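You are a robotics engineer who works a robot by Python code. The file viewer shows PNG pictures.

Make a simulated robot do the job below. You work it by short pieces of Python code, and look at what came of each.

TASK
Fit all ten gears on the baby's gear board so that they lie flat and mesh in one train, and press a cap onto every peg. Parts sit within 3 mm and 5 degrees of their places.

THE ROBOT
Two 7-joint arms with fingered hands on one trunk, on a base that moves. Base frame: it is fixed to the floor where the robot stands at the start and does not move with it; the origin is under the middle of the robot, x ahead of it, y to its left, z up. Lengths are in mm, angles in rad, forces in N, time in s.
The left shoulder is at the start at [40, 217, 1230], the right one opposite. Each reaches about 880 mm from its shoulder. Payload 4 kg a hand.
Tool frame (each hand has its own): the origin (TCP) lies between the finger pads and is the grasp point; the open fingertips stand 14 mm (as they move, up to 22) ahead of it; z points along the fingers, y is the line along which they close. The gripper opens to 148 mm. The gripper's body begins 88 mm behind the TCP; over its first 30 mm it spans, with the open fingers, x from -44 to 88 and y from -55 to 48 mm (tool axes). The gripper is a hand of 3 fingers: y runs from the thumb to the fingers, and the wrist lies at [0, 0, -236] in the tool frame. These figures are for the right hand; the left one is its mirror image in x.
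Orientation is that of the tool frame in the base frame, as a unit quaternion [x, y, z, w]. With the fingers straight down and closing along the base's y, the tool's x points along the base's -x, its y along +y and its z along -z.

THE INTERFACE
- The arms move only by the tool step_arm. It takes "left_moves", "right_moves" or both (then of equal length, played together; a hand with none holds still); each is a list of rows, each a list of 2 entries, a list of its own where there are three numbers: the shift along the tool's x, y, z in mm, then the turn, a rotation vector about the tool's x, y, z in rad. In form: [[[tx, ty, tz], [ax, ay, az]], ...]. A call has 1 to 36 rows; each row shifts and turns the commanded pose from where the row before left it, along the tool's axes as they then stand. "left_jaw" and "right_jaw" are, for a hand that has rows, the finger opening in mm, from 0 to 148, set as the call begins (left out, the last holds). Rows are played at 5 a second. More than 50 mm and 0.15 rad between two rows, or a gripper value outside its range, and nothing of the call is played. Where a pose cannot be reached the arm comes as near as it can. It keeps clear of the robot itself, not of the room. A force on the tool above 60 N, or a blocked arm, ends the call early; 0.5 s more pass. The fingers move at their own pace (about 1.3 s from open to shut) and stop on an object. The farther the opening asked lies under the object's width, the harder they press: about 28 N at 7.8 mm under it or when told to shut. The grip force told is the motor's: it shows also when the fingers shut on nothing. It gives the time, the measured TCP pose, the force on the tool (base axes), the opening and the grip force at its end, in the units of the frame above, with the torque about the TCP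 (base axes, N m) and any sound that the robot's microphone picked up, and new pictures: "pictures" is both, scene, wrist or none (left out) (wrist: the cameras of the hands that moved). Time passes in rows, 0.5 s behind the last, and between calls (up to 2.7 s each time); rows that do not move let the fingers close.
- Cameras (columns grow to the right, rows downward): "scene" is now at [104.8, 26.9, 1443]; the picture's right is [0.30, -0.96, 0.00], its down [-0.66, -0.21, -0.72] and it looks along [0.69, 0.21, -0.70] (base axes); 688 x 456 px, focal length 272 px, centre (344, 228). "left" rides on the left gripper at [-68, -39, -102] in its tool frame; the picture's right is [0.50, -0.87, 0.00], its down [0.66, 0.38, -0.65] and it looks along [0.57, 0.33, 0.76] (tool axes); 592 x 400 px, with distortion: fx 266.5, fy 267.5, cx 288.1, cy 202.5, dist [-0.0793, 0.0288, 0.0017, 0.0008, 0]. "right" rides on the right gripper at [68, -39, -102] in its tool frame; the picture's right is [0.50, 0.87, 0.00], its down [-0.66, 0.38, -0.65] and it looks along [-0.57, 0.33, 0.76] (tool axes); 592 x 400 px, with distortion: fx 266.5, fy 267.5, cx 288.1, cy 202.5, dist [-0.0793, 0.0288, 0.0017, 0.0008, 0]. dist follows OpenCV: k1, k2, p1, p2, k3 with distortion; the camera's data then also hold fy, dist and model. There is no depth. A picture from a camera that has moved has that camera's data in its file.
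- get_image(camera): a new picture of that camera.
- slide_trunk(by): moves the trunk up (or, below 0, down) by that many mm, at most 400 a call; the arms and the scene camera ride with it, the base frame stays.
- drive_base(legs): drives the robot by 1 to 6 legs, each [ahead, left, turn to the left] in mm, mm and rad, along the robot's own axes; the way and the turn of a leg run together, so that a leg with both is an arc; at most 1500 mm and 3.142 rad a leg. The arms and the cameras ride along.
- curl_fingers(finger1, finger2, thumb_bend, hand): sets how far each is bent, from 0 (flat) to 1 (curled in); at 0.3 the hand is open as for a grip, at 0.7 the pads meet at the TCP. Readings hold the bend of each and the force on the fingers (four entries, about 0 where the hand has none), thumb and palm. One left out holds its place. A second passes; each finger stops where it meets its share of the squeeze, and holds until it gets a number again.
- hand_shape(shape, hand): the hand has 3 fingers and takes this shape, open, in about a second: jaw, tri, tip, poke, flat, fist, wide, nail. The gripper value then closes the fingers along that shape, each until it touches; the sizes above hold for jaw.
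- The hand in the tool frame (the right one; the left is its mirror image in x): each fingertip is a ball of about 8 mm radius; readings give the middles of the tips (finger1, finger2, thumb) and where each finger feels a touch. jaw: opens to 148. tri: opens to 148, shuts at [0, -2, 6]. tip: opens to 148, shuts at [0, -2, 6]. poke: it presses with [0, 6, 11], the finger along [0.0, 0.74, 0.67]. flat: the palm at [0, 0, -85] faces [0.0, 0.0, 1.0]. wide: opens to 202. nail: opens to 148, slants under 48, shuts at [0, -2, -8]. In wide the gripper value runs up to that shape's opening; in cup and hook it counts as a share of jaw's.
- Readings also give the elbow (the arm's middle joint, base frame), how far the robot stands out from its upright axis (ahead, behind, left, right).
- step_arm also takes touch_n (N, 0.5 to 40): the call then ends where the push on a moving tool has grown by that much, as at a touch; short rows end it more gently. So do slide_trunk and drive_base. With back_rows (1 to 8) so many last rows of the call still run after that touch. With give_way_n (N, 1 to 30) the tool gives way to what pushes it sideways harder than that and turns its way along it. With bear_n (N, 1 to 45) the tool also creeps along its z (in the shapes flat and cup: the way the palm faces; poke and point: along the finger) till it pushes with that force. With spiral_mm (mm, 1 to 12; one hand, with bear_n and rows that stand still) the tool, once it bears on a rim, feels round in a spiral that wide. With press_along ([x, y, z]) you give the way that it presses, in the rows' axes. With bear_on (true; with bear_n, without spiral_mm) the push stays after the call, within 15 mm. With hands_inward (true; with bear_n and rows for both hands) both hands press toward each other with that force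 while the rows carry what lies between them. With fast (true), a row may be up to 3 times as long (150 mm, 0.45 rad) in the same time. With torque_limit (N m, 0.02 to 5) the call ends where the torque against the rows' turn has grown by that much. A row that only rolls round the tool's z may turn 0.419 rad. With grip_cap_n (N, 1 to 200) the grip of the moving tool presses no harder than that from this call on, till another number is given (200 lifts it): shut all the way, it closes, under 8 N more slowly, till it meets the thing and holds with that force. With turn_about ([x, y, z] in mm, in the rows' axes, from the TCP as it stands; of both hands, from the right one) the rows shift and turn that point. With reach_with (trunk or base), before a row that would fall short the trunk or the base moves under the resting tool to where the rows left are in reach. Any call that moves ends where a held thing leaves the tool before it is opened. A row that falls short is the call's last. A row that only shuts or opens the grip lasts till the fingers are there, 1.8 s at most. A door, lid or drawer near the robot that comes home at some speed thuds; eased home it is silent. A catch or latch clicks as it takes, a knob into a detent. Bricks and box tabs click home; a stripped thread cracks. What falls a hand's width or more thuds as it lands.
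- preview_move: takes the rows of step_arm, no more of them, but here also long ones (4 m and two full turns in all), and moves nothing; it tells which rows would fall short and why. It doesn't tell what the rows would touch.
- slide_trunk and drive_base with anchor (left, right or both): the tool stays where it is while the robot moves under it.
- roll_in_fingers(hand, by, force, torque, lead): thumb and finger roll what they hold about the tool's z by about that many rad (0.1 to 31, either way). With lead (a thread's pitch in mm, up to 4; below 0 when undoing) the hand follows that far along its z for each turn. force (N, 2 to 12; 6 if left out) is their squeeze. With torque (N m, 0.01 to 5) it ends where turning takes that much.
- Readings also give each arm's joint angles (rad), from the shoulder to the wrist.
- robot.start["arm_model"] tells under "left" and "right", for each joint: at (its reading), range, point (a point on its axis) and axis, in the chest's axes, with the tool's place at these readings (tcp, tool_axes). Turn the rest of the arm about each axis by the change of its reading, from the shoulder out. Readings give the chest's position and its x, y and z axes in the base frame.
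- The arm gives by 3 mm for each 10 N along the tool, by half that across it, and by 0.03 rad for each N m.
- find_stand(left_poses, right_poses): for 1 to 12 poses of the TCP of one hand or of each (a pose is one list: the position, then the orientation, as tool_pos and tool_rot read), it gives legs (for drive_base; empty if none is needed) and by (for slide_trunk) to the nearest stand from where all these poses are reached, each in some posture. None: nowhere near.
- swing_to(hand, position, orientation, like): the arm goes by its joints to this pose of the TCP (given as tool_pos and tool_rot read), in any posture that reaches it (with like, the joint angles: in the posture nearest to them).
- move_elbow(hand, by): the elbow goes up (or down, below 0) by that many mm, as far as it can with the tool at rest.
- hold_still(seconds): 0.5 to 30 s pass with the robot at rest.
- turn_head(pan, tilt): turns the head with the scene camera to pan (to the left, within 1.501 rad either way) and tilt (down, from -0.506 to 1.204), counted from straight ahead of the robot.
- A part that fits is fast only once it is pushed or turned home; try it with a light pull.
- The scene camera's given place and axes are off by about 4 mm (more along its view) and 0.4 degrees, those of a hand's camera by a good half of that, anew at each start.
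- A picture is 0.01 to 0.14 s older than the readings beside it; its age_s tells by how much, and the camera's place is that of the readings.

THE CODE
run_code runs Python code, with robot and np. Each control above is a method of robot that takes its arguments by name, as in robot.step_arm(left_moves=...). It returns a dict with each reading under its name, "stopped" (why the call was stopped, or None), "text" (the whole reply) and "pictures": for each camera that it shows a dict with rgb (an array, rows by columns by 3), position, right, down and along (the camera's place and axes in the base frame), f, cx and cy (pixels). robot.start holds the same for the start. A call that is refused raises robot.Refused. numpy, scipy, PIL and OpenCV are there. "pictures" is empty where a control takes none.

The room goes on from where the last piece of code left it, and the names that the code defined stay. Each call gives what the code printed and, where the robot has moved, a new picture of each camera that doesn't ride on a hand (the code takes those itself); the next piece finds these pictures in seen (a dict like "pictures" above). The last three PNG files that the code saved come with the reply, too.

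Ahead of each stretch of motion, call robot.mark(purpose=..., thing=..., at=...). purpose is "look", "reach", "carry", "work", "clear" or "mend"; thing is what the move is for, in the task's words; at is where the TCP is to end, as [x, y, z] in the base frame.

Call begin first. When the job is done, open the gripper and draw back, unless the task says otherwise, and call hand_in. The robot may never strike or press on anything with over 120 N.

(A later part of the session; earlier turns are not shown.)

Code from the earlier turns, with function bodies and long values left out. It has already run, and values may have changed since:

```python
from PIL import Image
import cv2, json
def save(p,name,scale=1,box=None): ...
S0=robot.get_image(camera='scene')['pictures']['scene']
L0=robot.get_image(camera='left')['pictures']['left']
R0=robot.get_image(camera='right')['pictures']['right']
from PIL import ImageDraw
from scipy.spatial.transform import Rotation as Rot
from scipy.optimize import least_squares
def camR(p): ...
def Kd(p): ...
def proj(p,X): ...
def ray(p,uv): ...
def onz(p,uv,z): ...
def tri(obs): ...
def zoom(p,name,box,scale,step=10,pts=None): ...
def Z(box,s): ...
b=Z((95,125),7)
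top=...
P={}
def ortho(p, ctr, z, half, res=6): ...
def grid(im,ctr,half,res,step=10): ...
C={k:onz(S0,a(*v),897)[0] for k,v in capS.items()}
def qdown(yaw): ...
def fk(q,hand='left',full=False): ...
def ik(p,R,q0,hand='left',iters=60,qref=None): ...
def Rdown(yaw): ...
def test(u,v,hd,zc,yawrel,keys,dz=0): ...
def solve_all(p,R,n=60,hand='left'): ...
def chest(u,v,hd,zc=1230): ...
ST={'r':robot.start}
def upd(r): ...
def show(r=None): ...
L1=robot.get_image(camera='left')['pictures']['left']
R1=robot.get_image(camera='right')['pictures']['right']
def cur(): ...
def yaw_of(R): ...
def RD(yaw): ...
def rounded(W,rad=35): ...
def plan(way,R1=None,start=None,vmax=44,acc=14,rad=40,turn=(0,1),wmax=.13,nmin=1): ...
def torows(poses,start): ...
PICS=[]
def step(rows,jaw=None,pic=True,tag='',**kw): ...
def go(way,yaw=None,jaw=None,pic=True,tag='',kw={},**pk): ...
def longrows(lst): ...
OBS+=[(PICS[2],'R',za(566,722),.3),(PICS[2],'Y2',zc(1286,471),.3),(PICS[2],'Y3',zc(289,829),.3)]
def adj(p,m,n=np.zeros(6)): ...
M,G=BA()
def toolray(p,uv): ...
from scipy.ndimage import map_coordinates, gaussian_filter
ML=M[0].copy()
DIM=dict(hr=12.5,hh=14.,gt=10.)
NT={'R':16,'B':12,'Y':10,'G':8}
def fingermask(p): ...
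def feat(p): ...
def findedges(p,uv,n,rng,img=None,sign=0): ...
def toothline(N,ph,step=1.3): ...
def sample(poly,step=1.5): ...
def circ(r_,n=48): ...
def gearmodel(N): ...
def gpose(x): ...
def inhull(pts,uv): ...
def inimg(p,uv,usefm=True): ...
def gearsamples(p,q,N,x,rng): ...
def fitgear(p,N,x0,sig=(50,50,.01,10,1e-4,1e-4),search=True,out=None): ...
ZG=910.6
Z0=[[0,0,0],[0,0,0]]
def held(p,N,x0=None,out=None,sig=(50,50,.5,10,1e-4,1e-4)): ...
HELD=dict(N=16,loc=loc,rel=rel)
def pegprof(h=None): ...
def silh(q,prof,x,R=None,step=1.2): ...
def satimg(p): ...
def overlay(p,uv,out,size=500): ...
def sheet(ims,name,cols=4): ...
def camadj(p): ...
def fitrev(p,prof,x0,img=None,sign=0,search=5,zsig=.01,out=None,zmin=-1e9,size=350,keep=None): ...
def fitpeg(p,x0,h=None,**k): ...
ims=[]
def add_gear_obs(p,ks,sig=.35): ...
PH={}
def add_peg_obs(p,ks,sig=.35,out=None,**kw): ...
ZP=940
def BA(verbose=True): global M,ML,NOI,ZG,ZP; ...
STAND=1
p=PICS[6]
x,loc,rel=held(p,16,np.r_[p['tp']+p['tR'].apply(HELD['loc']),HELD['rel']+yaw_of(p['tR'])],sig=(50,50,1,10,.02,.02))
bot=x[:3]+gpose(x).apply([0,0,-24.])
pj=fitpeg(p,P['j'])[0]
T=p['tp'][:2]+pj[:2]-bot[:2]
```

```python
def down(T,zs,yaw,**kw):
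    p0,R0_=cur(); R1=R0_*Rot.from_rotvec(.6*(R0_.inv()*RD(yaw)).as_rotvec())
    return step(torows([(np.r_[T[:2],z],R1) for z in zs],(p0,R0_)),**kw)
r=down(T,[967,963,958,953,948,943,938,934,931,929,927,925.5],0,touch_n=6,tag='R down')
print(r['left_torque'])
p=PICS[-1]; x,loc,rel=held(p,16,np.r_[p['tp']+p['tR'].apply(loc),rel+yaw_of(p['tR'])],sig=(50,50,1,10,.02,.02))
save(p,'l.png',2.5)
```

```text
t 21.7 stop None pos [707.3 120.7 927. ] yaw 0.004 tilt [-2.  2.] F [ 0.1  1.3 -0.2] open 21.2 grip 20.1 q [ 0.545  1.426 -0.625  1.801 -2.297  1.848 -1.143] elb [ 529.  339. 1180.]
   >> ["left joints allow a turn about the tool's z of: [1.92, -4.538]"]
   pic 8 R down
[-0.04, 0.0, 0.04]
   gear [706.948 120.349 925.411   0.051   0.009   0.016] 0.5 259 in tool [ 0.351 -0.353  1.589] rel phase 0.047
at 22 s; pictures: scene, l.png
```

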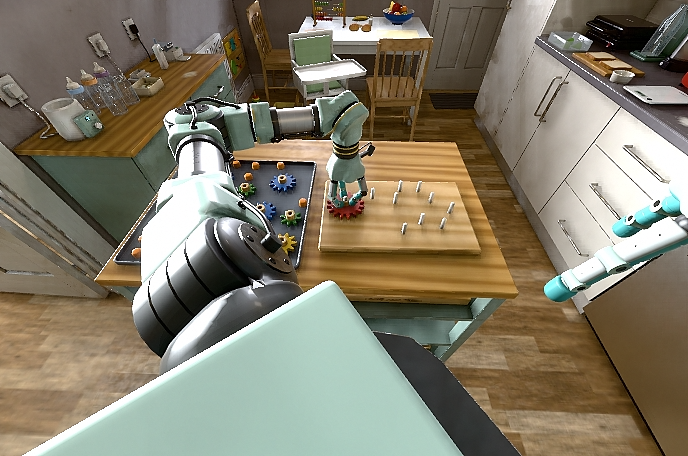

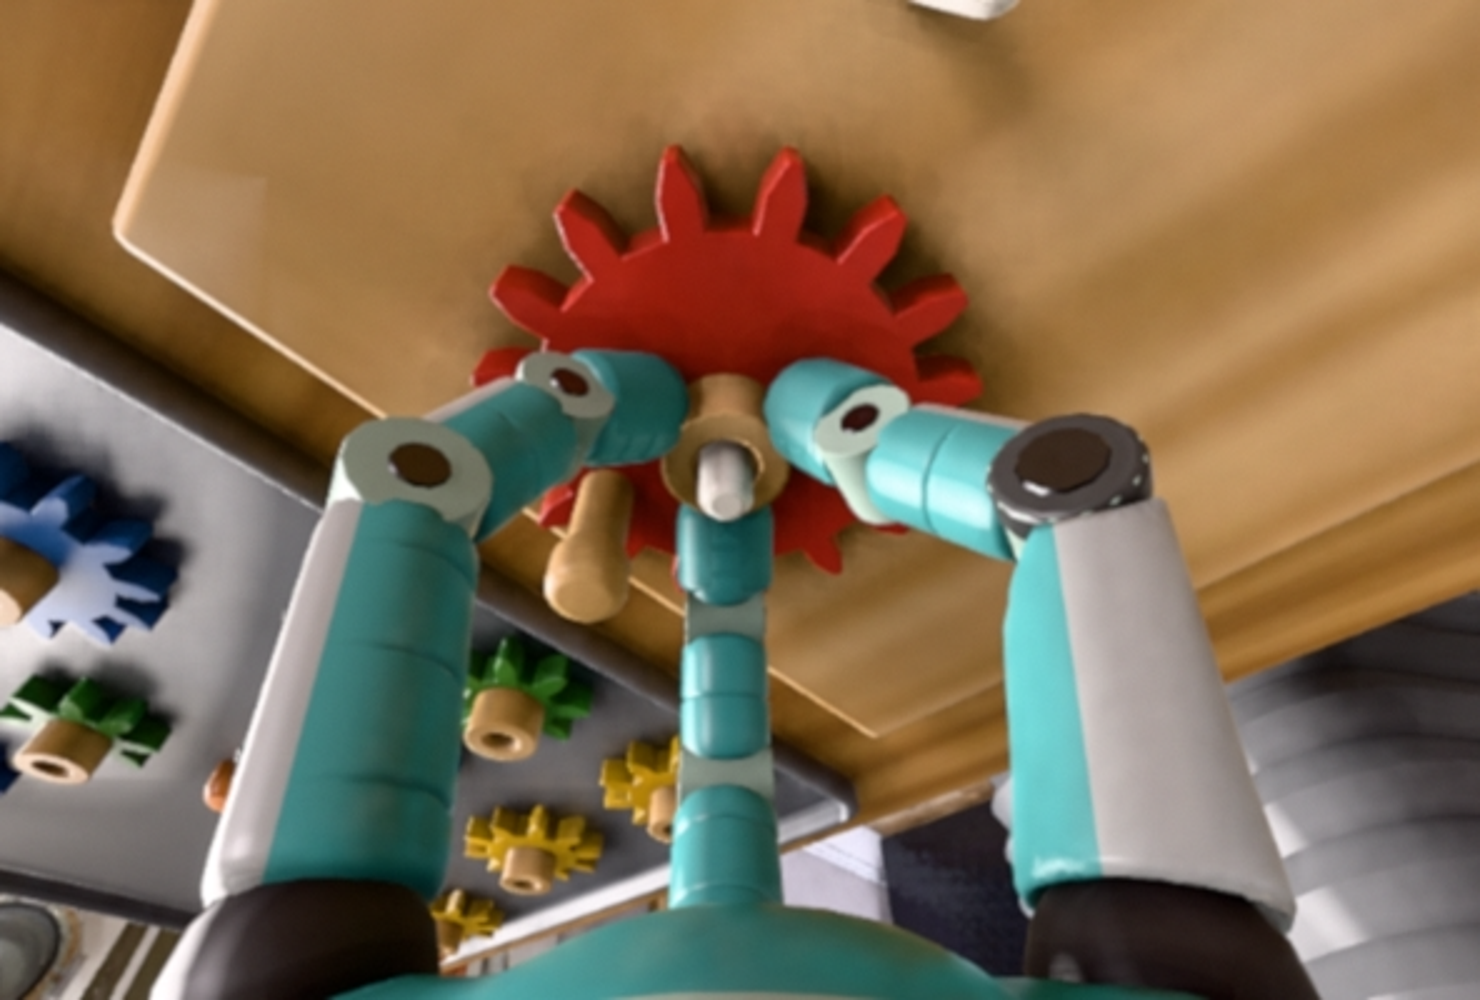

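```python
r=step([[[0,0,1.],[0,0,0]]]*5,touch_n=3,tag='R seat')
p=PICS[-1]; x,loc,rel=held(p,16,np.r_[p['tp']+p['tR'].apply(loc),rel+yaw_of(p['tR'])],sig=(50,50,1,10,.02,.02))
```

```text
t 22.8 stop stopped in row 3 (left hand): the force on the tool changed by as much as was asked; the commanded pose now lies on the row's line, as far along as the tool got pos [706.6 120.9 926.5] yaw 0.004 tilt [-2.  2.] F [-0.3 -0.4 -0.1] open 21.2 grip 20.1 q [ 0.541  1.429 -0.625  1.803 -2.293  1.845 -1.141] elb [ 529.  339. 1180.]
   >> ["left joints allow a turn about the tool's z of: [1.92, -4.538]", "stopped in row 3 (left hand): the force on the tool changed by as much as was asked; the commanded pose now lies on the row's line, as far along as the tool got"]
   pic 9 R seat
   gear [704.846 121.418 925.503   0.046   0.004   0.009] 0.51 255 in tool [1.75  0.523 1.002] rel phase 0.042
at 23 s; pictures: scene
```

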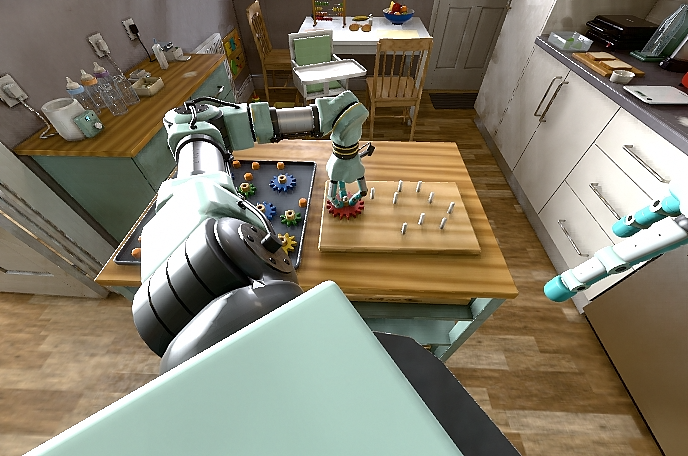

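```python
locs=np.array([p['tR'].inv().apply(p['position']-p['tp']) for p in PICS]); rots=Rot.from_matrix([p['tR'].inv().as_matrix()@camR(p).T for p in PICS])
CT=locs.mean(0); CR=rots.mean(); print(CT,locs.std(0),(CR.inv()*rots).as_rotvec().std(0))
def fuse(p):
    if p.get('fused'): return
    p['raw']=(p['position'].copy(),camR(p),p['tp'].copy(),p['tR'])
    Rt2=Rot.from_matrix(camR(p).T)*CR.inv(); Rt=p['tR']*Rot.from_rotvec(.5*(p['tR'].inv()*Rt2).as_rotvec())
    tp=.5*p['tp']+.5*(p['position']-Rt.apply(CT))
    p['tp'],p['tR']=tp,Rt; p['position']=tp+Rt.apply(CT); p['right'],p['down'],p['along']=(Rt*CR).as_matrix().T; p['fused']=True; p.pop('fm',None)
for p in PICS: fuse(p)
RC={'R':cur()[1]}
def cur():
    return (PICS[-1]['tp'].copy() if PICS[-1].get('t')==ST['r']['time_s'] else np.array(ST['r']['left_tool_pos'],float)),RC['R']
def step(rows,jaw=None,pic=True,tag='',**kw):
    args=dict(left_moves=rows,**kw)
    if jaw is not None: args['left_jaw']=float(jaw)
    if pic: args['pictures']='wrist'
    r=upd(robot.step_arm(**args)); show(r)
    Rc=RC['R']
    for t,w in rows: Rc=Rc*Rot.from_rotvec(w)
    Rm=Rot.from_quat(r['left_tool_rot']); e=(Rc.inv()*Rm).as_rotvec()
    RC['R']=Rc*Rot.from_rotvec(e*(.2 if np.linalg.norm(e)<.025 else 1))
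    extra=[l for l in r['text'].split('\n') if not l.startswith(('left_','right_','time_s','trunk travel','robot x','stands out','chest','head pan','left joints allow','stopped in'))]
    if extra: print('   >>',extra)
    if pic:
        p=dict(r['pictures']['left']); p['tp']=np.array(r['left_tool_pos'],float); p['tR']=Rm; p['tag']=tag; p['tips']=np.array(r['left_fingertips']); p['t']=r['time_s']; p['stand']=STAND; fuse(p); PICS.append(p); print('   pic',len(PICS)-1,tag,p['tp'])
    return r
def wrap(a_,per): return (a_+per/2)%per-per/2
def meshphase(pa,Na,pha,pb,Nb):
    th_=np.arctan2(*(pb-pa)[1::-1]); s=wrap(pha-th_,2*np.pi/Na)*3*Na
    return (th_+np.pi-s/(3*Nb)+np.pi/Nb)%(2*np.pi/Nb)
def fingerpts(T,yaw,opening):
    r_=opening/2+8; out=[]
    for az in yaw+np.radians([30,150,270]):
        d=np.array([np.cos(az),np.sin(az),0]); ch_=[(d*r_+[0,0,-6],8.5),(d*(3+r_)+[0,0,1],10),(d*(16.5+.775*r_)+[0,0,16.5],10),(d*(52+.19*r_)+[0,0,45],12)]
        for (A,ra),(B,rb) in zip(ch_[:-1],ch_[1:]):
            for s in np.linspace(0,1,6): out.append(np.r_[T+A+(B-A)*s,ra+(rb-ra)*s])
    return np.array(out)
def clear(T,yaw,opening,cyl):
    F=fingerpts(np.array(T,float),yaw,opening); m=99
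    for (cx,cy,cz,cr) in cyl:
        dr=np.maximum(np.hypot(F[:,0]-cx,F[:,1]-cy)-cr,0); dz=np.maximum(F[:,2]-cz,0); m=min(m,(np.hypot(dr,dz)-F[:,3]).min())
    return m
order='jihgfedcba'
print('    ',np.arange(-90,31,15))
for k in order[1:]:
    cyl=[(*P[o][:2],940,5) for o in P if o!=k]+[(*P[o][:2],925,13) for o in P if o!=k]
    print(k,[round(clear([*P[k][:2],926],np.radians(y),38,cyl)) for y in np.arange(-90,31,15)])
PLACED={'j':dict(N=16,ph=.047)}
```

```text
[ -68.21   -39.359 -102.286] [0.569 0.528 0.835] [0.001 0.001 0.001]
     [-90 -75 -60 -45 -30 -15   0  15  30]
i [20, 27, 34, 26, 19, 14, 10, 14, 20]
h [19, 14, 8, 3, 2, 5, 12, 19, 19]
g [2, 5, 12, 19, 16, 8, 3, 1, 2]
f [16, 8, 3, 1, 3, 9, 16, 23, 16]
e [3, 9, 16, 10, 6, 7, 3, 1, 3]
d [6, 7, 12, 19, 26, 19, 14, 10, 6]
c [8, 2, 0, 3, 9, 16, 23, 15, 8]
b [9, 16, 23, 15, 8, 2, 0, 3, 9]
a [10, 6, 7, 12, 19, 27, 23, 16, 10]
at 23 s; pictures: none, as the robot has not moved
```

```python
JOB={'i':('B1',-45,'j'),'h':('Y1',8,'i'),'g':('G1',-45,'h'),'f':('Y2',5,'g'),'e':('G2',-58,'f'),'d':('B2',-35,'e'),'c':('Y3',-5,'d'),'b':('G3',-55,'c'),'a':('B3',-20,'b')}
COL={'R':'red gear','B':'blue gear','Y':'yellow gear','G':'green gear'}
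def need(pg):
    g,yp,nb=JOB[pg]; return meshphase(P[nb],PLACED[nb]['N'],PLACED[nb]['ph'],P[pg],NT[g[0]])
def pickyaw(pg,near):
    g,yp,nb=JOB[pg]; y=np.radians(yp)+PH[g]-need(pg); return near+wrap(y-near,2*np.pi/NT[g[0]])
def leave_to(target,yaw,jaw,tag,zl=975,via=[],wait=1,at=None,thing=None,prev=None):
    p0,R0_=cur()
    rows,poses=plan([[p0[0],p0[1],zl+12]]+via+[target],RD(yaw),rad=32,turn=(.15,.95))
    return step([Z0]*wait+rows,jaw,tag=tag)
def hover_gear(pg,near,via=[]):
    g=JOB[pg][0]; y=pickyaw(pg,near); JOB[pg]=JOB[pg]; 
    robot.mark(purpose='reach',thing=COL[g[0]],at=[float(G[g][0]),float(G[g][1]),912.])
    leave_to([*G[g][:2],962],y,38,g+' hover',via=via)
    p=PICS[-1]; x,rms,n=fitgear(p,NT[g[0]],np.r_[G[g][:2],ZG],search=3,out='a.png'); print('   seen',g,x[:4],rms,n,'was',G[g][:2],PH[g])
    OBS.append((p,g,proj(camadj(p),x[:3])[0],.3)); PH[g]=x[3]; G[g][:2]=x[:2]
    save(p,'l.png',2)
# let go first (marked as clear), then reach
robot.mark(purpose='clear',thing='red gear',at=[706.,121.,975.])
hover_gear('i',-.5)
```

```text
t 26.4 stop None pos [629.4 341.1 963.1] yaw -0.279 tilt [ 1. -4.] F [0.4 0.2 0. ] open 38.4 grip 0.0 q [ 0.688  2.079 -1.302  1.847 -1.593  1.127 -1.721] elb [ 401.  418. 1351.]
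   pic 10 B1 hover [629.556 340.761 962.354]
   seen B1 [628.373 342.174 910.595   0.203] 0.41 319 was [628.079 340.812] 0.20175262317640313
at 26 s; pictures: scene, a.png, l.png
```

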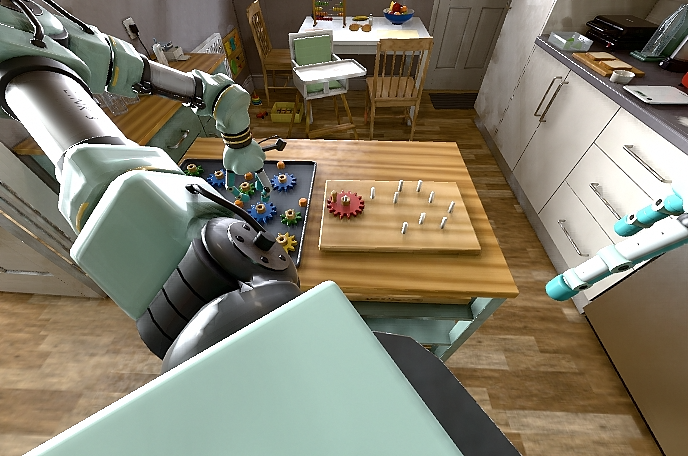

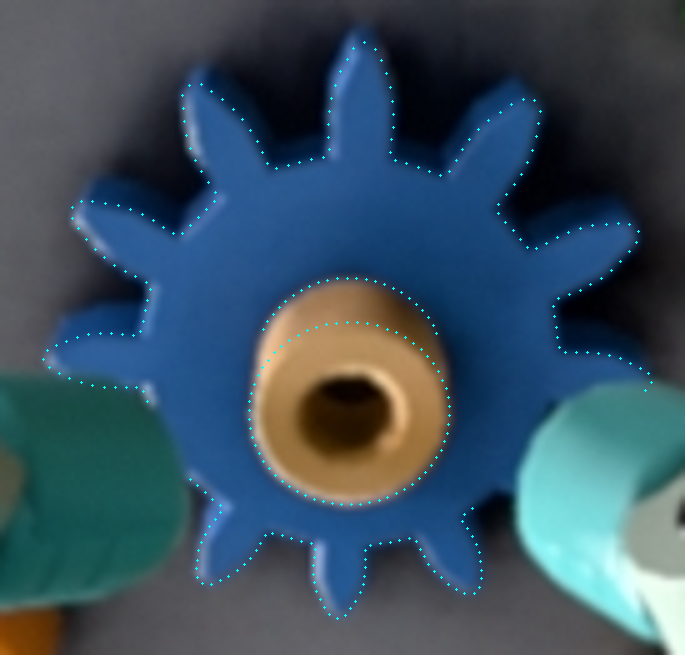

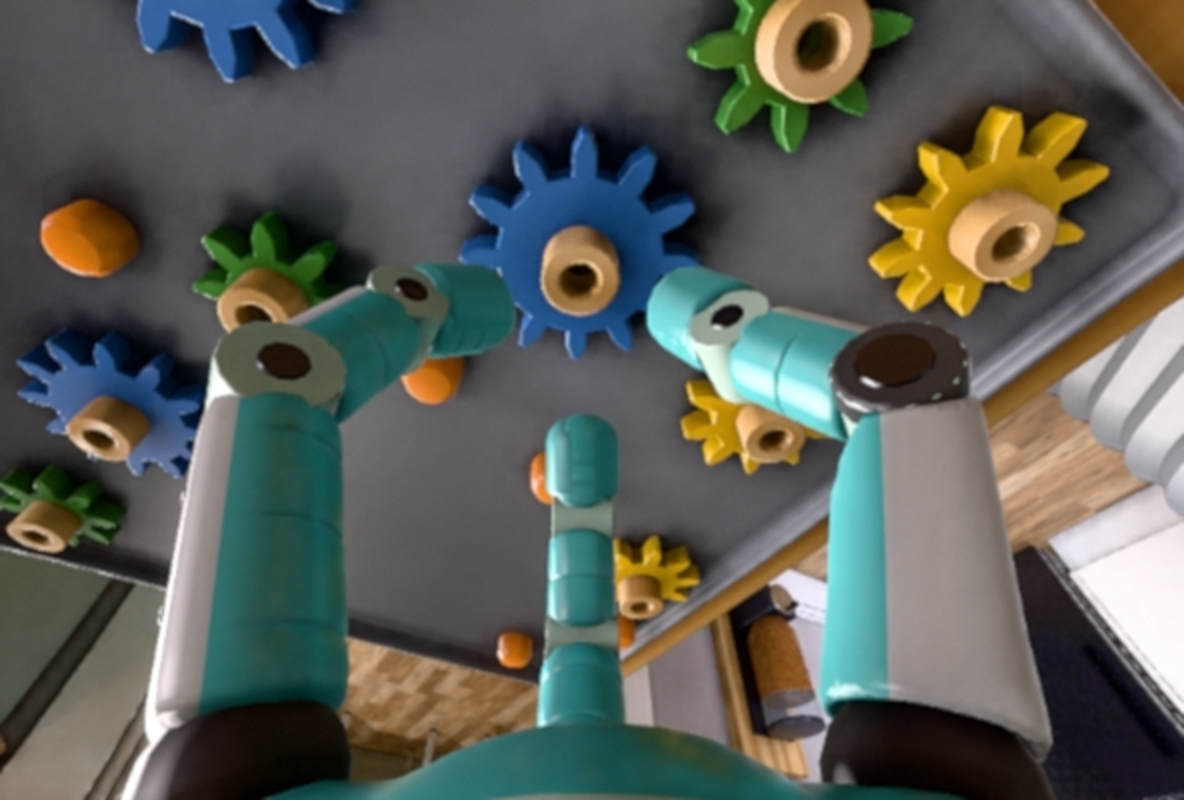

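```python
def heldfit(p,out=None):
    N=HELD['N']; x,loc,rel=held(p,N,np.r_[p['tp']+p['tR'].apply(HELD['loc']),HELD['rel']+yaw_of(p['tR'])],out=out,sig=(50,50,.7,10,.015,.015))
    HELD.update(loc=loc,rel=rel); return x
def grasp_gear(pg):
    g=JOB[pg][0]; N=NT[g[0]]; y=pickyaw(pg,yaw_of(RC['R']))
    go([[*G[g][:2],935],[*G[g][:2],912.3]],y,tag=g+' low',vmax=20,acc=8,rad=15,turn=(0,.7),pic=False)
    r=step([Z0],jaw=0,grip_cap_n=20,tag=g+' grip'); p=PICS[-1]
    assert 18<r['left_opening']<25,'grip'
    HELD.update(N=N,loc=np.array([.4,-.2,p['tp'][2]-ZG]),rel=PH[g]-yaw_of(p['tR'])); heldfit(p)
def placeyaw(pg):
    g,yp,nb=JOB[pg]; yp=np.radians(yp); return yp+wrap(need(pg)-HELD['rel']-yp,2*np.pi/HELD['N'])
def wayin(pg,off=0,dist=64,via=[]):
    g,yp,nb=JOB[pg]; y=placeyaw(pg); az=y-np.radians(30)+off
    W=P[pg][:2]-dist*np.array([np.cos(az),np.sin(az)]); p0,_=cur()
    robot.mark(purpose='carry',thing=COL[g[0]],at=[float(P[pg][0]),float(P[pg][1]),926.5])
    go([[p0[0],p0[1],992]]+via+[[*W,986]],y,tag=g+' wayin',turn=(.12,.95),rad=45)
    return look_peg(pg)
def look_peg(pg):
    p=PICS[-1]; x=heldfit(p,'a.png'); ims=[]
    f=fitpeg(p,np.r_[P[pg][:2],ZP],out=ims); print('   peg',pg,f,'was',P[pg]); sheet(ims,'b.png'); save(p,'l.png',2)
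    OBS.append((p,pg,proj(camadj(p),f[0])[0],.3))
    bot=x[:3]+gpose(x).apply([0,0,-20.]); HELD['T']=p['tp'][:2]+f[0][:2]-bot[:2]; HELD['pegseen']=f[0]; print('   T',HELD['T'])
grasp_gear('i'); wayin('i')
```

```text
t 27.7 stop None pos [628.  344.4 911.4] yaw -0.277 tilt [ 1. -4.] F [0.7 0.  0.5] open 38.4 grip 0.0 q [ 0.691  1.997 -1.417  1.817 -1.614  0.991 -1.651] elb [ 417.  415. 1327.]
t 28.5 stop None pos [628.3 344.2 911.5] yaw -0.279 tilt [ 1. -4.] F [-0.5 -0.5  2.6] open 22.2 grip 0.0 q [ 0.719  1.995 -1.429  1.815 -1.63   1.007 -1.653] elb [ 416.  414. 1323.]
   pic 11 B1 grip [628.182 343.658 910.966]
   gear [627.81  345.597 909.114   0.213  -0.005  -0.006] 0.37 195 in tool [0.896 1.769 1.843] rel phase 0.491
t 31.1 stop None pos [742.9 116.5 986.5] yaw -0.804 tilt [ 2. -1.] F [-0.8 -0.4  0.2] open 21.1 grip 19.9 q [ 0.696  1.323 -0.503  1.663 -2.55   2.241 -2.267] elb [ 546.  315. 1170.]
   pic 12 B1 wayin [742.874 116.013 986.906]
   gear [744.294 117.663 985.967  -0.265   0.019   0.004] 0.41 176 in tool [0.204 2.167 0.94 ] rel phase 0.015
   peg i (array([760.06 ,  56.07 , 940.184]), 0.35, 1.0, 0.29) was [758.935  55.654 940.184]
   T [758.726  54.041]
at 31 s; pictures: scene, a.png, b.png, l.png
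```

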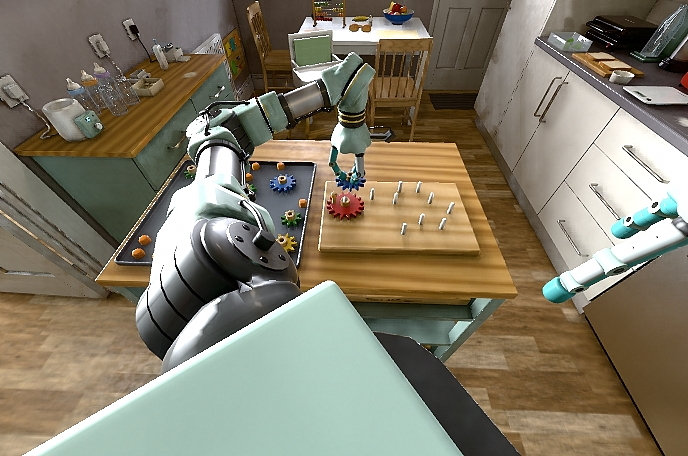

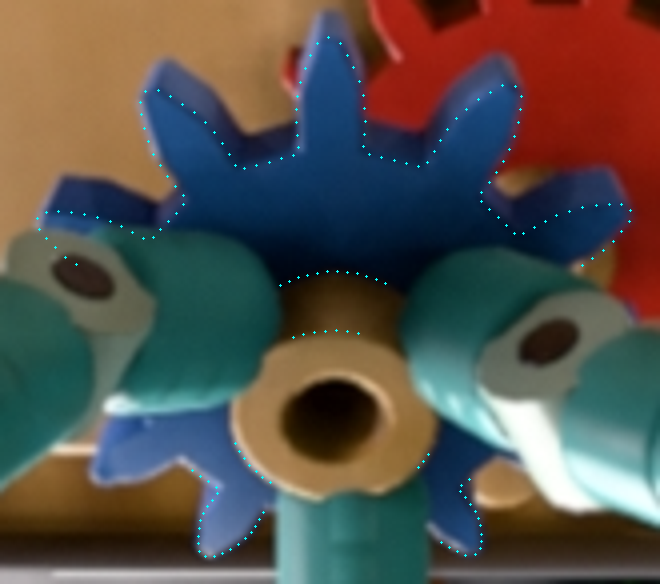

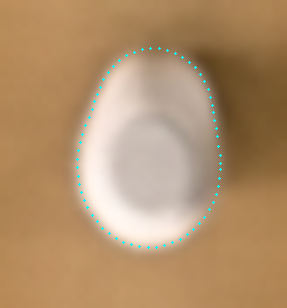

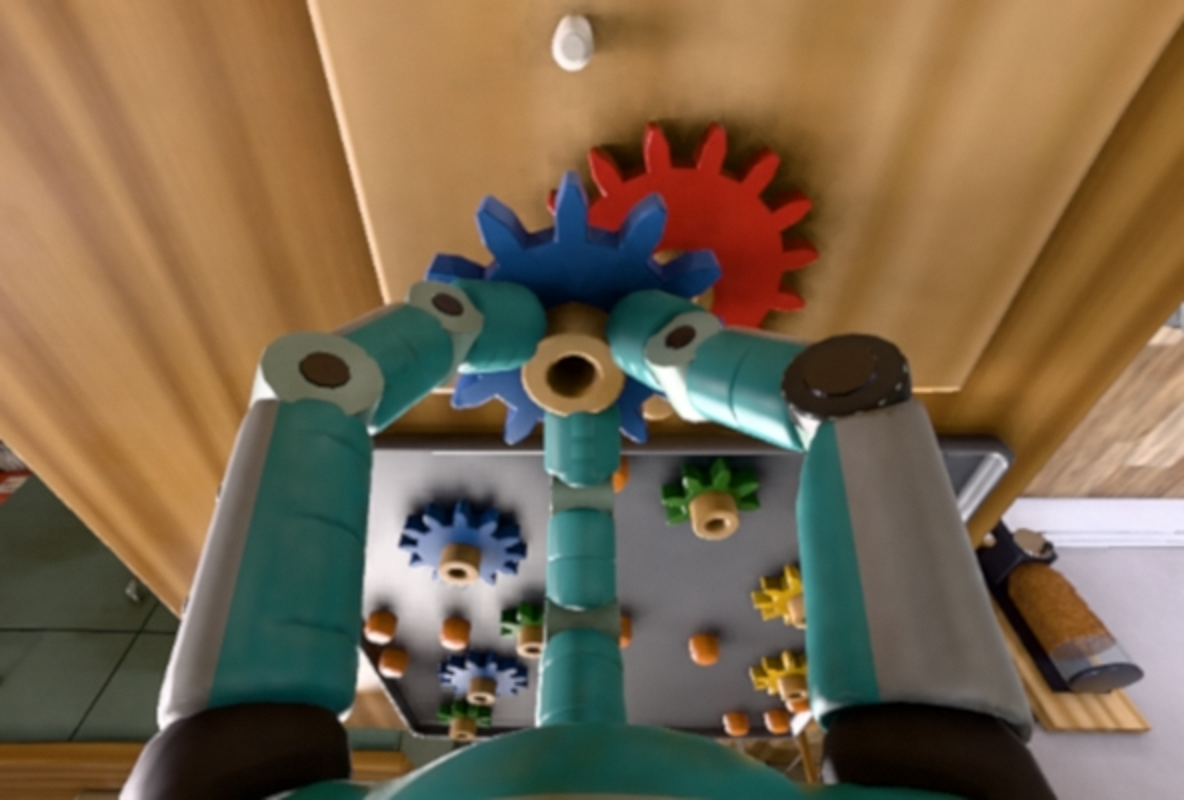

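```python
def fingermask(p):
    if 'fm' in p: return p['fm']
    m=np.zeros(p['rgb'].shape[:2],np.uint8)
    if 'tips' in p:
        for t in p['tips']:
            r_=np.hypot(t[0],t[1]); d=np.r_[t[:2]/r_,0]
            ch_=[(t,6.5),(d*(4+r_)+[0,0,t[2]-7],7.5),(d*(16.5+.775*r_)+[0,0,-16.5],11.),(d*(52+.19*r_)+[0,0,-45],14.5),(d*42+[0,0,-85],13)]
            far=t[0]>5
            for (A,ra),(B,rb) in zip(ch_[:-1],ch_[1:]):
                for s in np.linspace(0,1,10):
                    X=p['tp']+p['tR'].apply(A+(B-A)*s)
                    if far and (A+(B-A)*s)[2]>-10: continue
                    dep=(X-p['position'])@camR(p)[2]; uv=proj(p,X)[0]
                    if dep>20 and np.abs(uv).max()<900: cv2.circle(m,(int(uv[0]),int(uv[1])),int((ra+(rb-ra)*s)*266/dep+1),1,-1)
        hsv=cv2.cvtColor(p['rgb'],cv2.COLOR_RGB2HSV)
        teal=((hsv[...,0]>72)&(hsv[...,0]<98)&(hsv[...,1]>50)).astype(np.uint8); teal=cv2.morphologyEx(teal,cv2.MORPH_OPEN,np.ones((3,3),np.uint8))
        m|=cv2.dilate(teal,np.ones((4,4),np.uint8))
    p['fm']=m; return m
for p in PICS: p.pop('fm',None)
DIM['hole']=6.6
def gearmodel(N):
    P1,T1=sample(toothline(N,0)); P2,T2=circ(DIM['hr'],64); P3,T3=circ(DIM['hole'],36)
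    X=np.r_[np.c_[P1,np.full(len(P1),-DIM['hh'])],np.c_[P2,np.zeros(len(P2))],np.c_[P2,np.full(len(P2),-DIM['hh'])],np.c_[P3,np.zeros(len(P3))]]
    T=np.c_[np.r_[T1,T2,T2,T3],np.zeros(len(X))]; kind=np.r_[np.zeros(len(P1)),np.ones(len(P2)),2*np.ones(len(P2)),3*np.ones(len(P3))]
    return X,T,kind
def gearsamples(p,q,N,x,rng):
    X,T,kind=gearmodel(N); R=gpose(x); W=R.apply(X)+x[:3]; TW=R.apply(T); NW=np.cross(TW,[0,0,1.])
    uv=proj(q,W); t=proj(q,W+.1*TW)-uv; n=np.c_[t[:,1],-t[:,0]]/np.linalg.norm(t,axis=1)[:,None]
    vd=q['position']-W; face=(NW*vd).sum(1)/np.linalg.norm(vd,axis=1)
    ok=inimg(p,uv)&((kind!=0)|(inhull(uv[kind>0],uv)<-2.5))&((kind!=2)|(face>.1))&((kind!=3)|((face>.25)&(not p.get('nohole',False))))
    if 'occ' in p: ok&=p['occ'](uv)
    w=np.where(kind==0,np.where(face<.03,1,.3),np.where(kind==1,np.where(face<.03,1.5,.8),1.))
    d,g=findedges(p,uv[ok],n[ok],rng)
    return X[ok],uv[ok]+n[ok]*d[:,None],n[ok],w[ok]*np.clip(g/10,0,1),kind[ok]
for i,N,x0 in ((2,16,np.r_[564.5,548,ZG,.364]),(3,16,np.r_[564.5,548,ZG,.364]),(10,12,np.r_[628.4,342.2,ZG,.2]),(11,12,np.r_[627.8,345.6,909,.213]),(6,16,np.r_[661.6,165.7,984.4,.04]),(12,12,np.r_[744.3,117.6,986,-.265])):
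    x,rms,n=fitgear(PICS[i],N,x0,sig=(50,50,50,10,1,1),search=False,out='a.png'); print(i,x,rms,n,PICS[i]['tR'].inv().apply(x[:3]-PICS[i]['tp']))
```

```text
2 [564.533 548.057 910.783   0.364  -0.005  -0.004] 0.43 444 [-5.211  4.828 76.852]
3 [563.669 548.042 909.94    0.367  -0.008  -0.003] 0.4 359 [ 0.475 -1.711  6.747]
10 [627.913 342.692 909.614   0.205  -0.007  -0.001] 0.42 317 [ 2.31   1.604 52.726]
11 [627.639 345.756 908.95    0.212  -0.006  -0.009] 0.36 219 [1.105 1.875 2.005]
6 [660.957 166.588 984.197   0.043   0.      0.021] 0.56 300 [0.977 0.395 2.156]
12 [744.195 118.153 985.666  -0.266   0.013   0.001] 0.46 207 [0.627 2.436 1.241]
at 31 s; pictures: a.png
```

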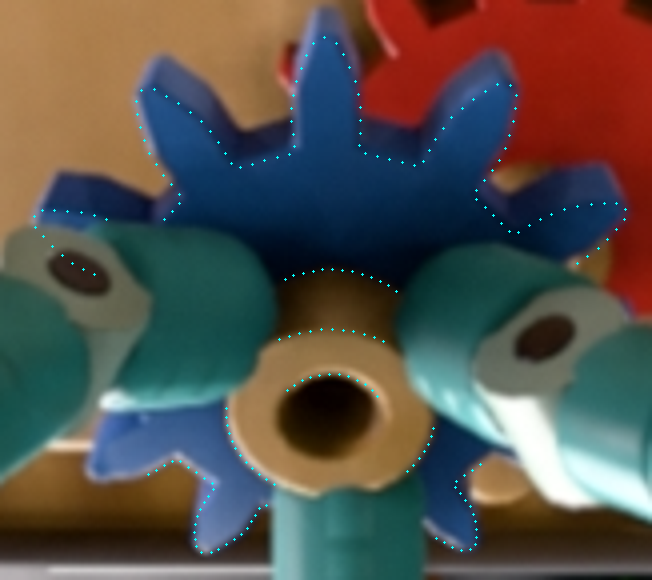

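```python
ZH=924.6
def nbfit(p,nb,xh=None,out=None,search=False):
    q=camadj(p); pp=dict(p); pp['nohole']=True
    if xh is not None:
        N=HELD['N']; m=np.zeros(p['rgb'].shape[:2],np.uint8); tl=toothline(N,0)
        for z in np.linspace(-24,-14,6):
            cv2.fillPoly(m,[proj(q,gpose(xh).apply(np.c_[tl,np.full(len(tl),z)])+xh[:3]).round().astype(np.int32)],1)
        m=cv2.dilate(m,np.ones((5,5),np.uint8)); h_,w_=m.shape
        pp['occ']=lambda uv: m[np.clip(uv[:,1].round().astype(int),0,h_-1),np.clip(uv[:,0].round().astype(int),0,w_-1)]==0
    N=PLACED[nb]['N']
    x,rms,n=fitgear(pp,N,np.r_[P[nb][:2],ZH,PLACED[nb]['ph']],sig=(1.5,1.5,.3,10,1e-4,1e-4),search=search,out=out)
    print('   nb',nb,x[:4],rms,n,'was',P[nb][:2],round(PLACED[nb]['ph'],3)); return x,rms,n
def aim(pg):
    p=PICS[-1]; x=heldfit(p); g,yp,nb=JOB[pg]
    xn,rms,n=nbfit(p,nb,x,'c.png')
    if n>50 and rms<.7: PLACED[nb]['ph']=xn[3]
    pk=.6*HELD['pegseen'][:2]+.4*P[pg][:2]
    y=placeyaw(pg); bot=p['tR'].inv().apply(x[:3]+gpose(x).apply([0,0,-18.])-p['tp'])
    HELD['T']=pk-RD(y).apply(bot)[:2]; HELD['y']=y; print('   T',HELD['T'],'yaw',y,'bot',bot, 'tips centre',p['tips'].mean(0))
aim('i')
```

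```text
gear [744.197 118.087 985.783  -0.789   0.012   0.001] 0.46 209 in tool [0.577 2.392 1.123] rel phase 0.015
   nb j [706.728 121.595 925.765   0.058] 0.33 173 was [706.49  120.404] 0.047
   T [758.206  53.673] yaw -0.8600648013033338 bot [ 0.774  2.519 19.122] tips centre [-0.833  0.567  4.933]
at 31 s; pictures: c.png
```

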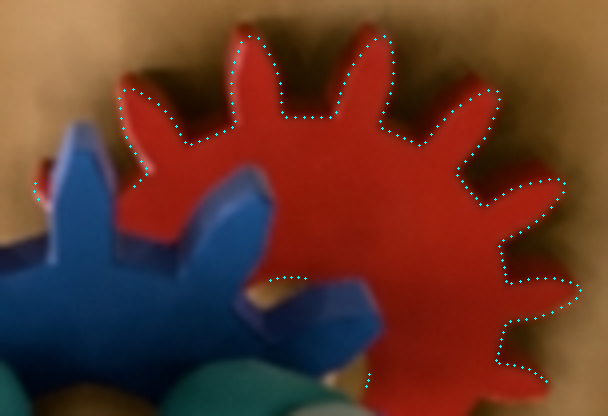

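```python
def down(T,zs,**kw):
    p0,R0_=cur()
    return step(torows([(np.r_[T[:2],z],R0_) for z in zs],(p0,R0_)),**kw)
def insert(pg):
    g=JOB[pg][0]; T=HELD['T']; zs=ZH+HELD['loc'][2]
    go([[*T,984],[*T,zs+44]],HELD['y'],tag=g+' over',vmax=25,acc=10,rad=18,turn=(0,.8))
    dy=wrap(HELD['y']-yaw_of(PICS[-1]['tR']),2*np.pi); print('   yaw err',round(dy,3),'xy err',T-cur()[0][:2])
    r=down(T,zs+np.array([41,37,32,27,22,17,12,8,4.5,2,.5,-1,-2.2,-3.4]),touch_n=5,tag=g+' down')
    p=PICS[-1]; p['nohole']=True; x=heldfit(p,'a.png'); save(p,'l.png',2)
    print('   hub top z',x[2],'need ph',need(pg),'is',x[3]%(2*np.pi/HELD['N']))
    PLACED[pg]=dict(N=HELD['N'],ph=x[3]); return x
x=insert('i')
```

```text
t 32.7 stop None pos [757.3  54.1 968.7] yaw -0.862 tilt [2. 4.] F [-0.5 -0.1  0. ] open 20.7 grip 20.1 q [ 0.937  1.182 -0.759  1.583 -2.599  2.229 -2.25 ] elb [ 575.  264. 1157.]
   pic 13 B1 over [756.952  54.296 968.216]
   yaw err 0.002 xy err [ 1.254 -0.623]
t 34.1 stop stopped in row 5 (left hand): the force on the tool changed by as much as was asked; the commanded pose now lies on the row's line, as far along as the tool got pos [758.6  53.1 960.7] yaw -0.862 tilt [-0.  4.] F [-1.1  2.5 -1.3] open 21.2 grip 19.4 q [ 0.923  1.176 -0.761  1.573 -2.592  2.204 -2.241] elb [ 574.  264. 1154.]
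   pic 14 B1 down [758.614  53.246 960.717]
   gear [760.662  56.045 959.189  -0.839   0.005   0.024] 0.5 197 in tool [0.783 3.374 1.537] rel phase 0.022
   hub top z 959.1887003522515 need ph 0.20163872572131547 is 0.2084192925915035
at 34 s; pictures: scene, a.png, l.png
```

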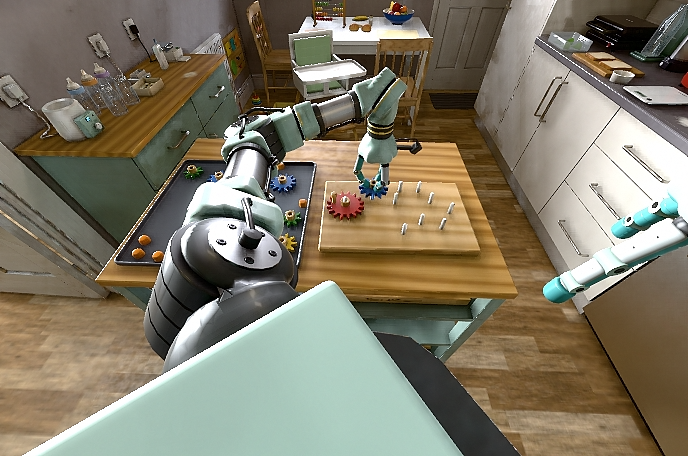

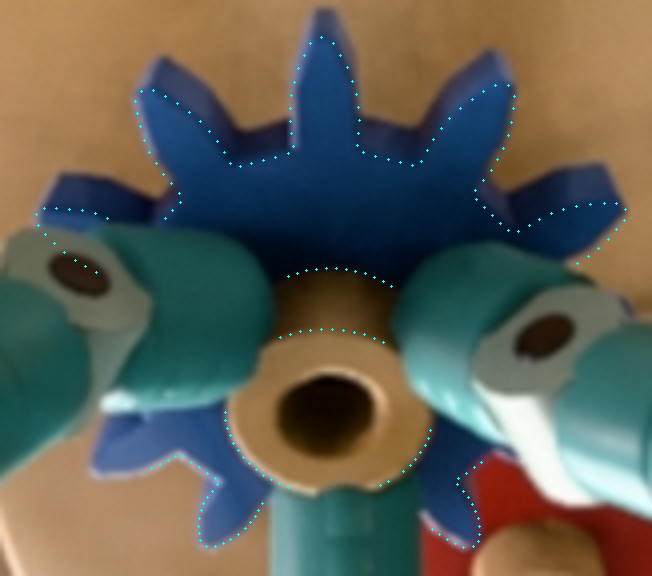

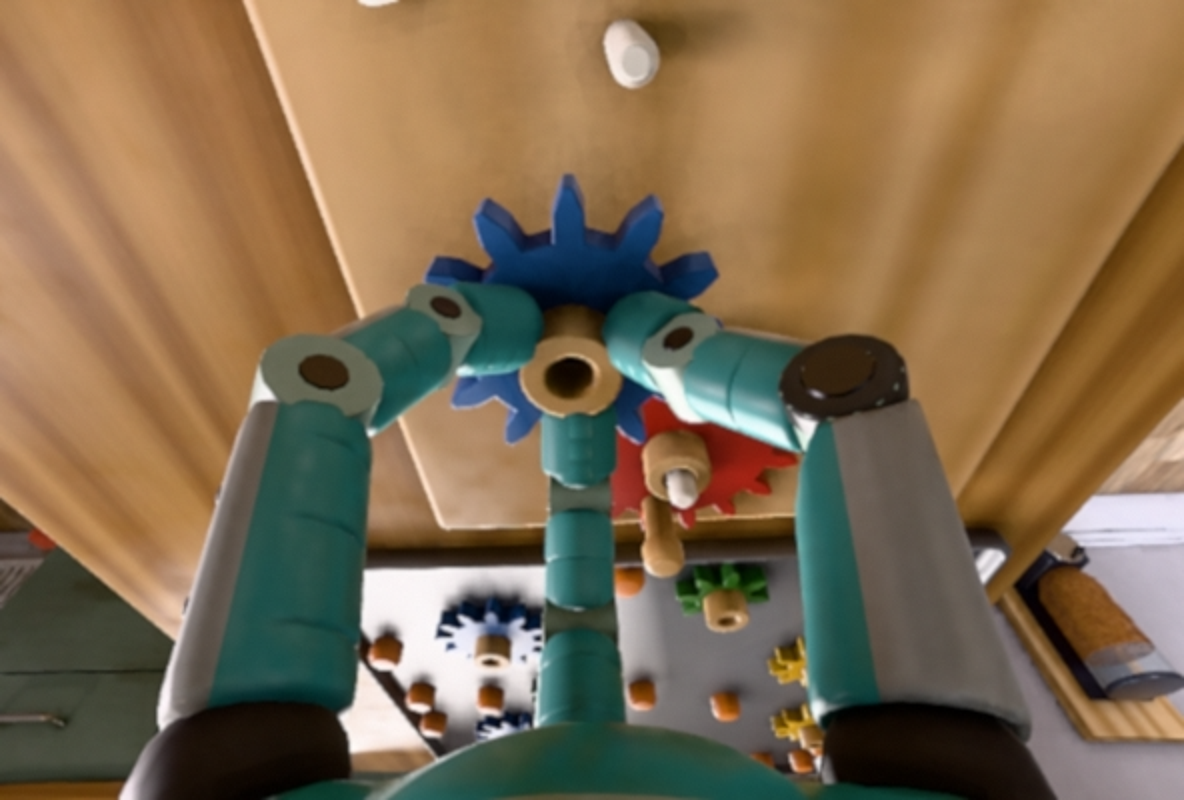

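```python
zs=ZH+HELD['loc'][2]; T=cur()[0][:2]+[-.3,1.0]
r=down(T,zs+np.array([33.5,31,27,22,17,12,8,4.5,2,.5,-1,-2.2,-3.4]),touch_n=7,tag='B1 down2')
p=PICS[-1]; p['nohole']=True; x=heldfit(p,'a.png'); save(p,'l.png',2)
```

```text
t 36.9 stop None pos [757.9  53.9 926.7] yaw -0.86 tilt [4. 0.] F [-2.3  0.5  5.1] open 21.1 grip 20.2 q [ 0.867  1.175 -0.792  1.552 -2.525  2.059 -2.168] elb [ 573.  265. 1144.]
   pic 15 B1 down2 [758.654  54.468 926.16 ]
   gear [760.717  57.306 925.344  -0.842  -0.004   0.008] 0.55 201 in tool [0.81  3.412 0.823] rel phase 0.019
at 37 s; pictures: scene, a.png, l.png
```

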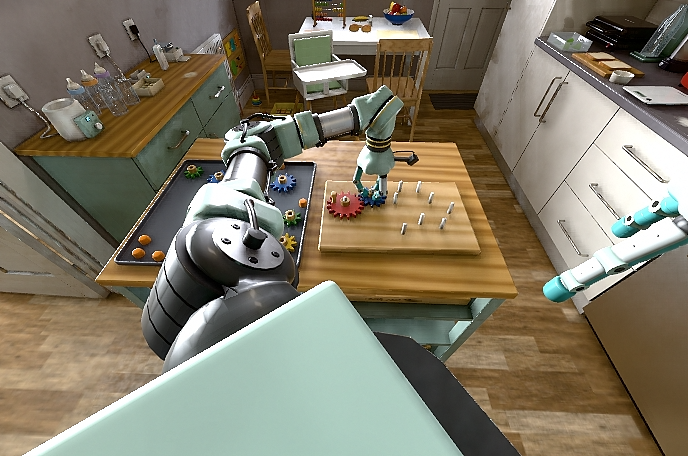

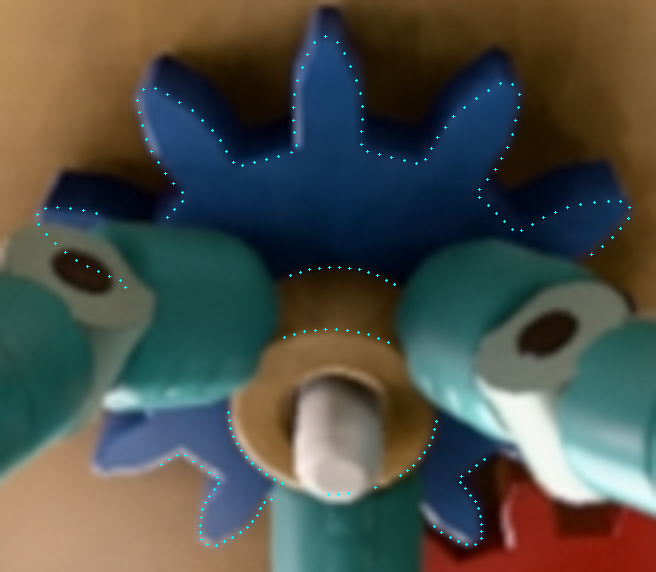

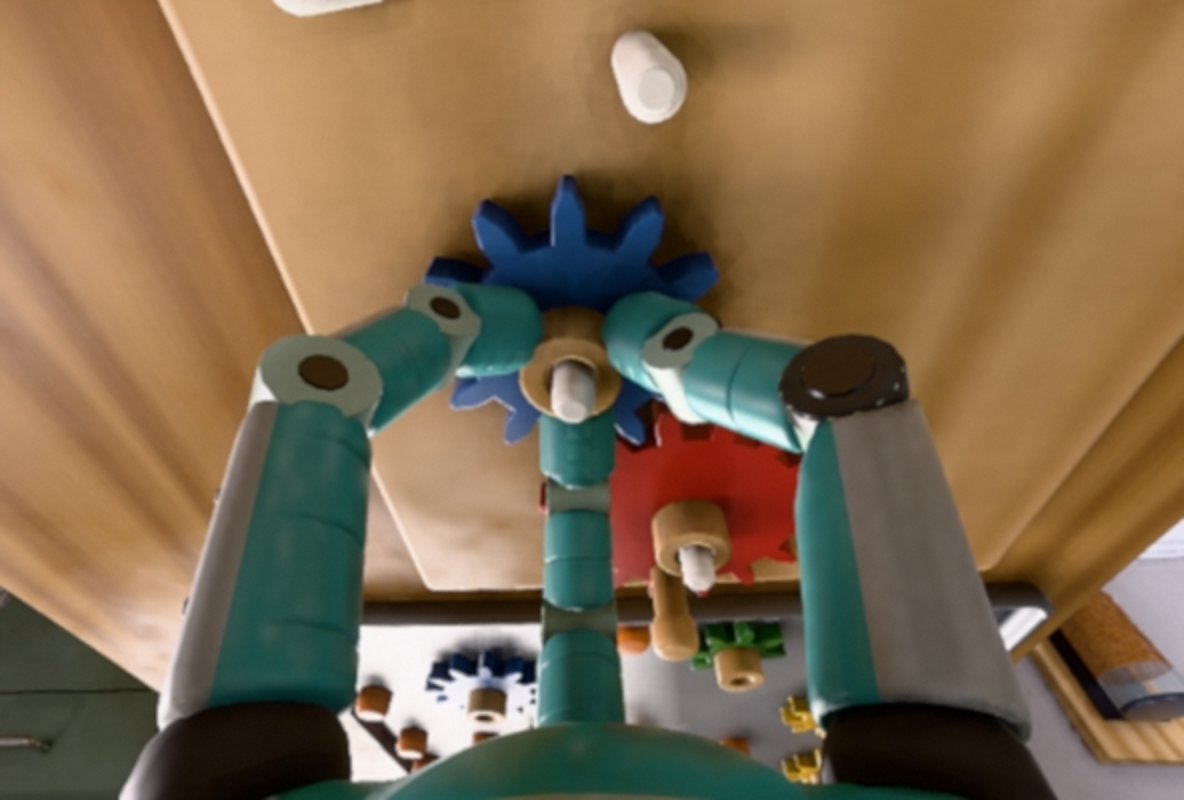

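```python
def release(pg,thing,jaw=38,z=972):
    p0,R0_=cur(); robot.mark(purpose='clear',thing=thing,at=[float(p0[0]),float(p0[1]),float(z)])
    rows,_=plan([[p0[0],p0[1],z]],vmax=22,acc=10)
    return step([Z0]+rows,jaw,tag=pg+' clear')
def seated(pg,out='a.png'):
    p=PICS[-1]; pp=dict(p); pp['nohole']=True; N=PLACED[pg]['N']
    x,rms,n=fitgear(pp,N,np.r_[P[pg][:2],ZH,PLACED[pg]['ph']],sig=(5,5,5,10,.1,.1),search=False,out=out); print('   seated',pg,x,rms,n,'need',need(pg) if pg in JOB else '', 'is',x[3]%(2*np.pi/N))
    PLACED[pg]['ph']=x[3]; save(p,'l.png',2); return x
PLACED['i']['ph']=x[3]
release('i','blue gear'); seated('i')
ims=[]
for i in (14,15,16): add_peg_obs(PICS[i],'hg',.35,out=ims)
sheet(ims,'b.png')
add_gear_obs(PICS[10],['Y1','G1','G2','B3','G3','Y3']); add_gear_obs(PICS[12],['B2','G1'])
BA(); print(P)
```

```text
t 39.9 stop None pos [757.6  54.1 969.4] yaw -0.862 tilt [3. 1.] F [0.4 0.5 0.5] open 38.8 grip 0.1 q [ 0.995  1.199 -0.845  1.576 -2.539  2.176 -2.215] elb [ 577.  265. 1164.]
   pic 16 i clear [757.718  53.958 969.54 ]
   seated i [759.004  57.106 926.566  -0.824   0.008   0.015] 0.43 295 need 0.20163872572131547 is 0.2235752135195901
   h (array([759.634, -10.274, 940.184]), 0.36, 1.0, 0.39)
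   h (array([759.648,  -9.778, 940.184]), 0.32, 1.0, 0.34)
   h (array([758.447,  -9.88 , 940.184]), 0.26, 1.0, 0.48)
   Y1 [540.48  237.122 910.595   0.062] 0.53 307
   G1 [630.552 253.888 910.595   0.129] 0.66 164
   B3 [725.727 535.352 910.595   0.431] 0.43 202
   G3 [732.773 639.853 910.595   0.471] 0.28 204
   Y3 [461.676 463.678 910.595   0.236] 0.3 167
   B2 [764.217 338.574 910.595   0.129] 0.7 349
   G1 [630.709 255.236 910.595   0.117] 0.45 227
cost 19.5 72 z [910.608 939.935 903.   ] [ 0.795  1.094 10.   ] 
ML [ 0.063 -0.026 -0.041  1.694 -3.826 -3.285] [0.801 0.803 0.832 1.634 1.772 1.514] stand [-0.614 -0.795 -0.001 -0.     0.    -0.   ]
{'a': array([653.46 , -49.572, 939.935]), 'b': array([699.055, -88.771, 939.935]), 'c': array([ 698.376, -142.455,  939.935]), 'd': array([ 762.075, -159.427,  939.935]), 'e': array([ 788.199, -105.253,  939.935]), 'f': array([826.739, -67.527, 939.935]), 'g': array([814.176, -14.413, 939.935]), 'h': array([759.016, -10.554, 939.935]), 'i': array([759.698,  55.442, 939.935]), 'j': array([706.978, 120.316, 939.935])}
at 40 s; pictures: scene, a.png, l.png, b.png
```

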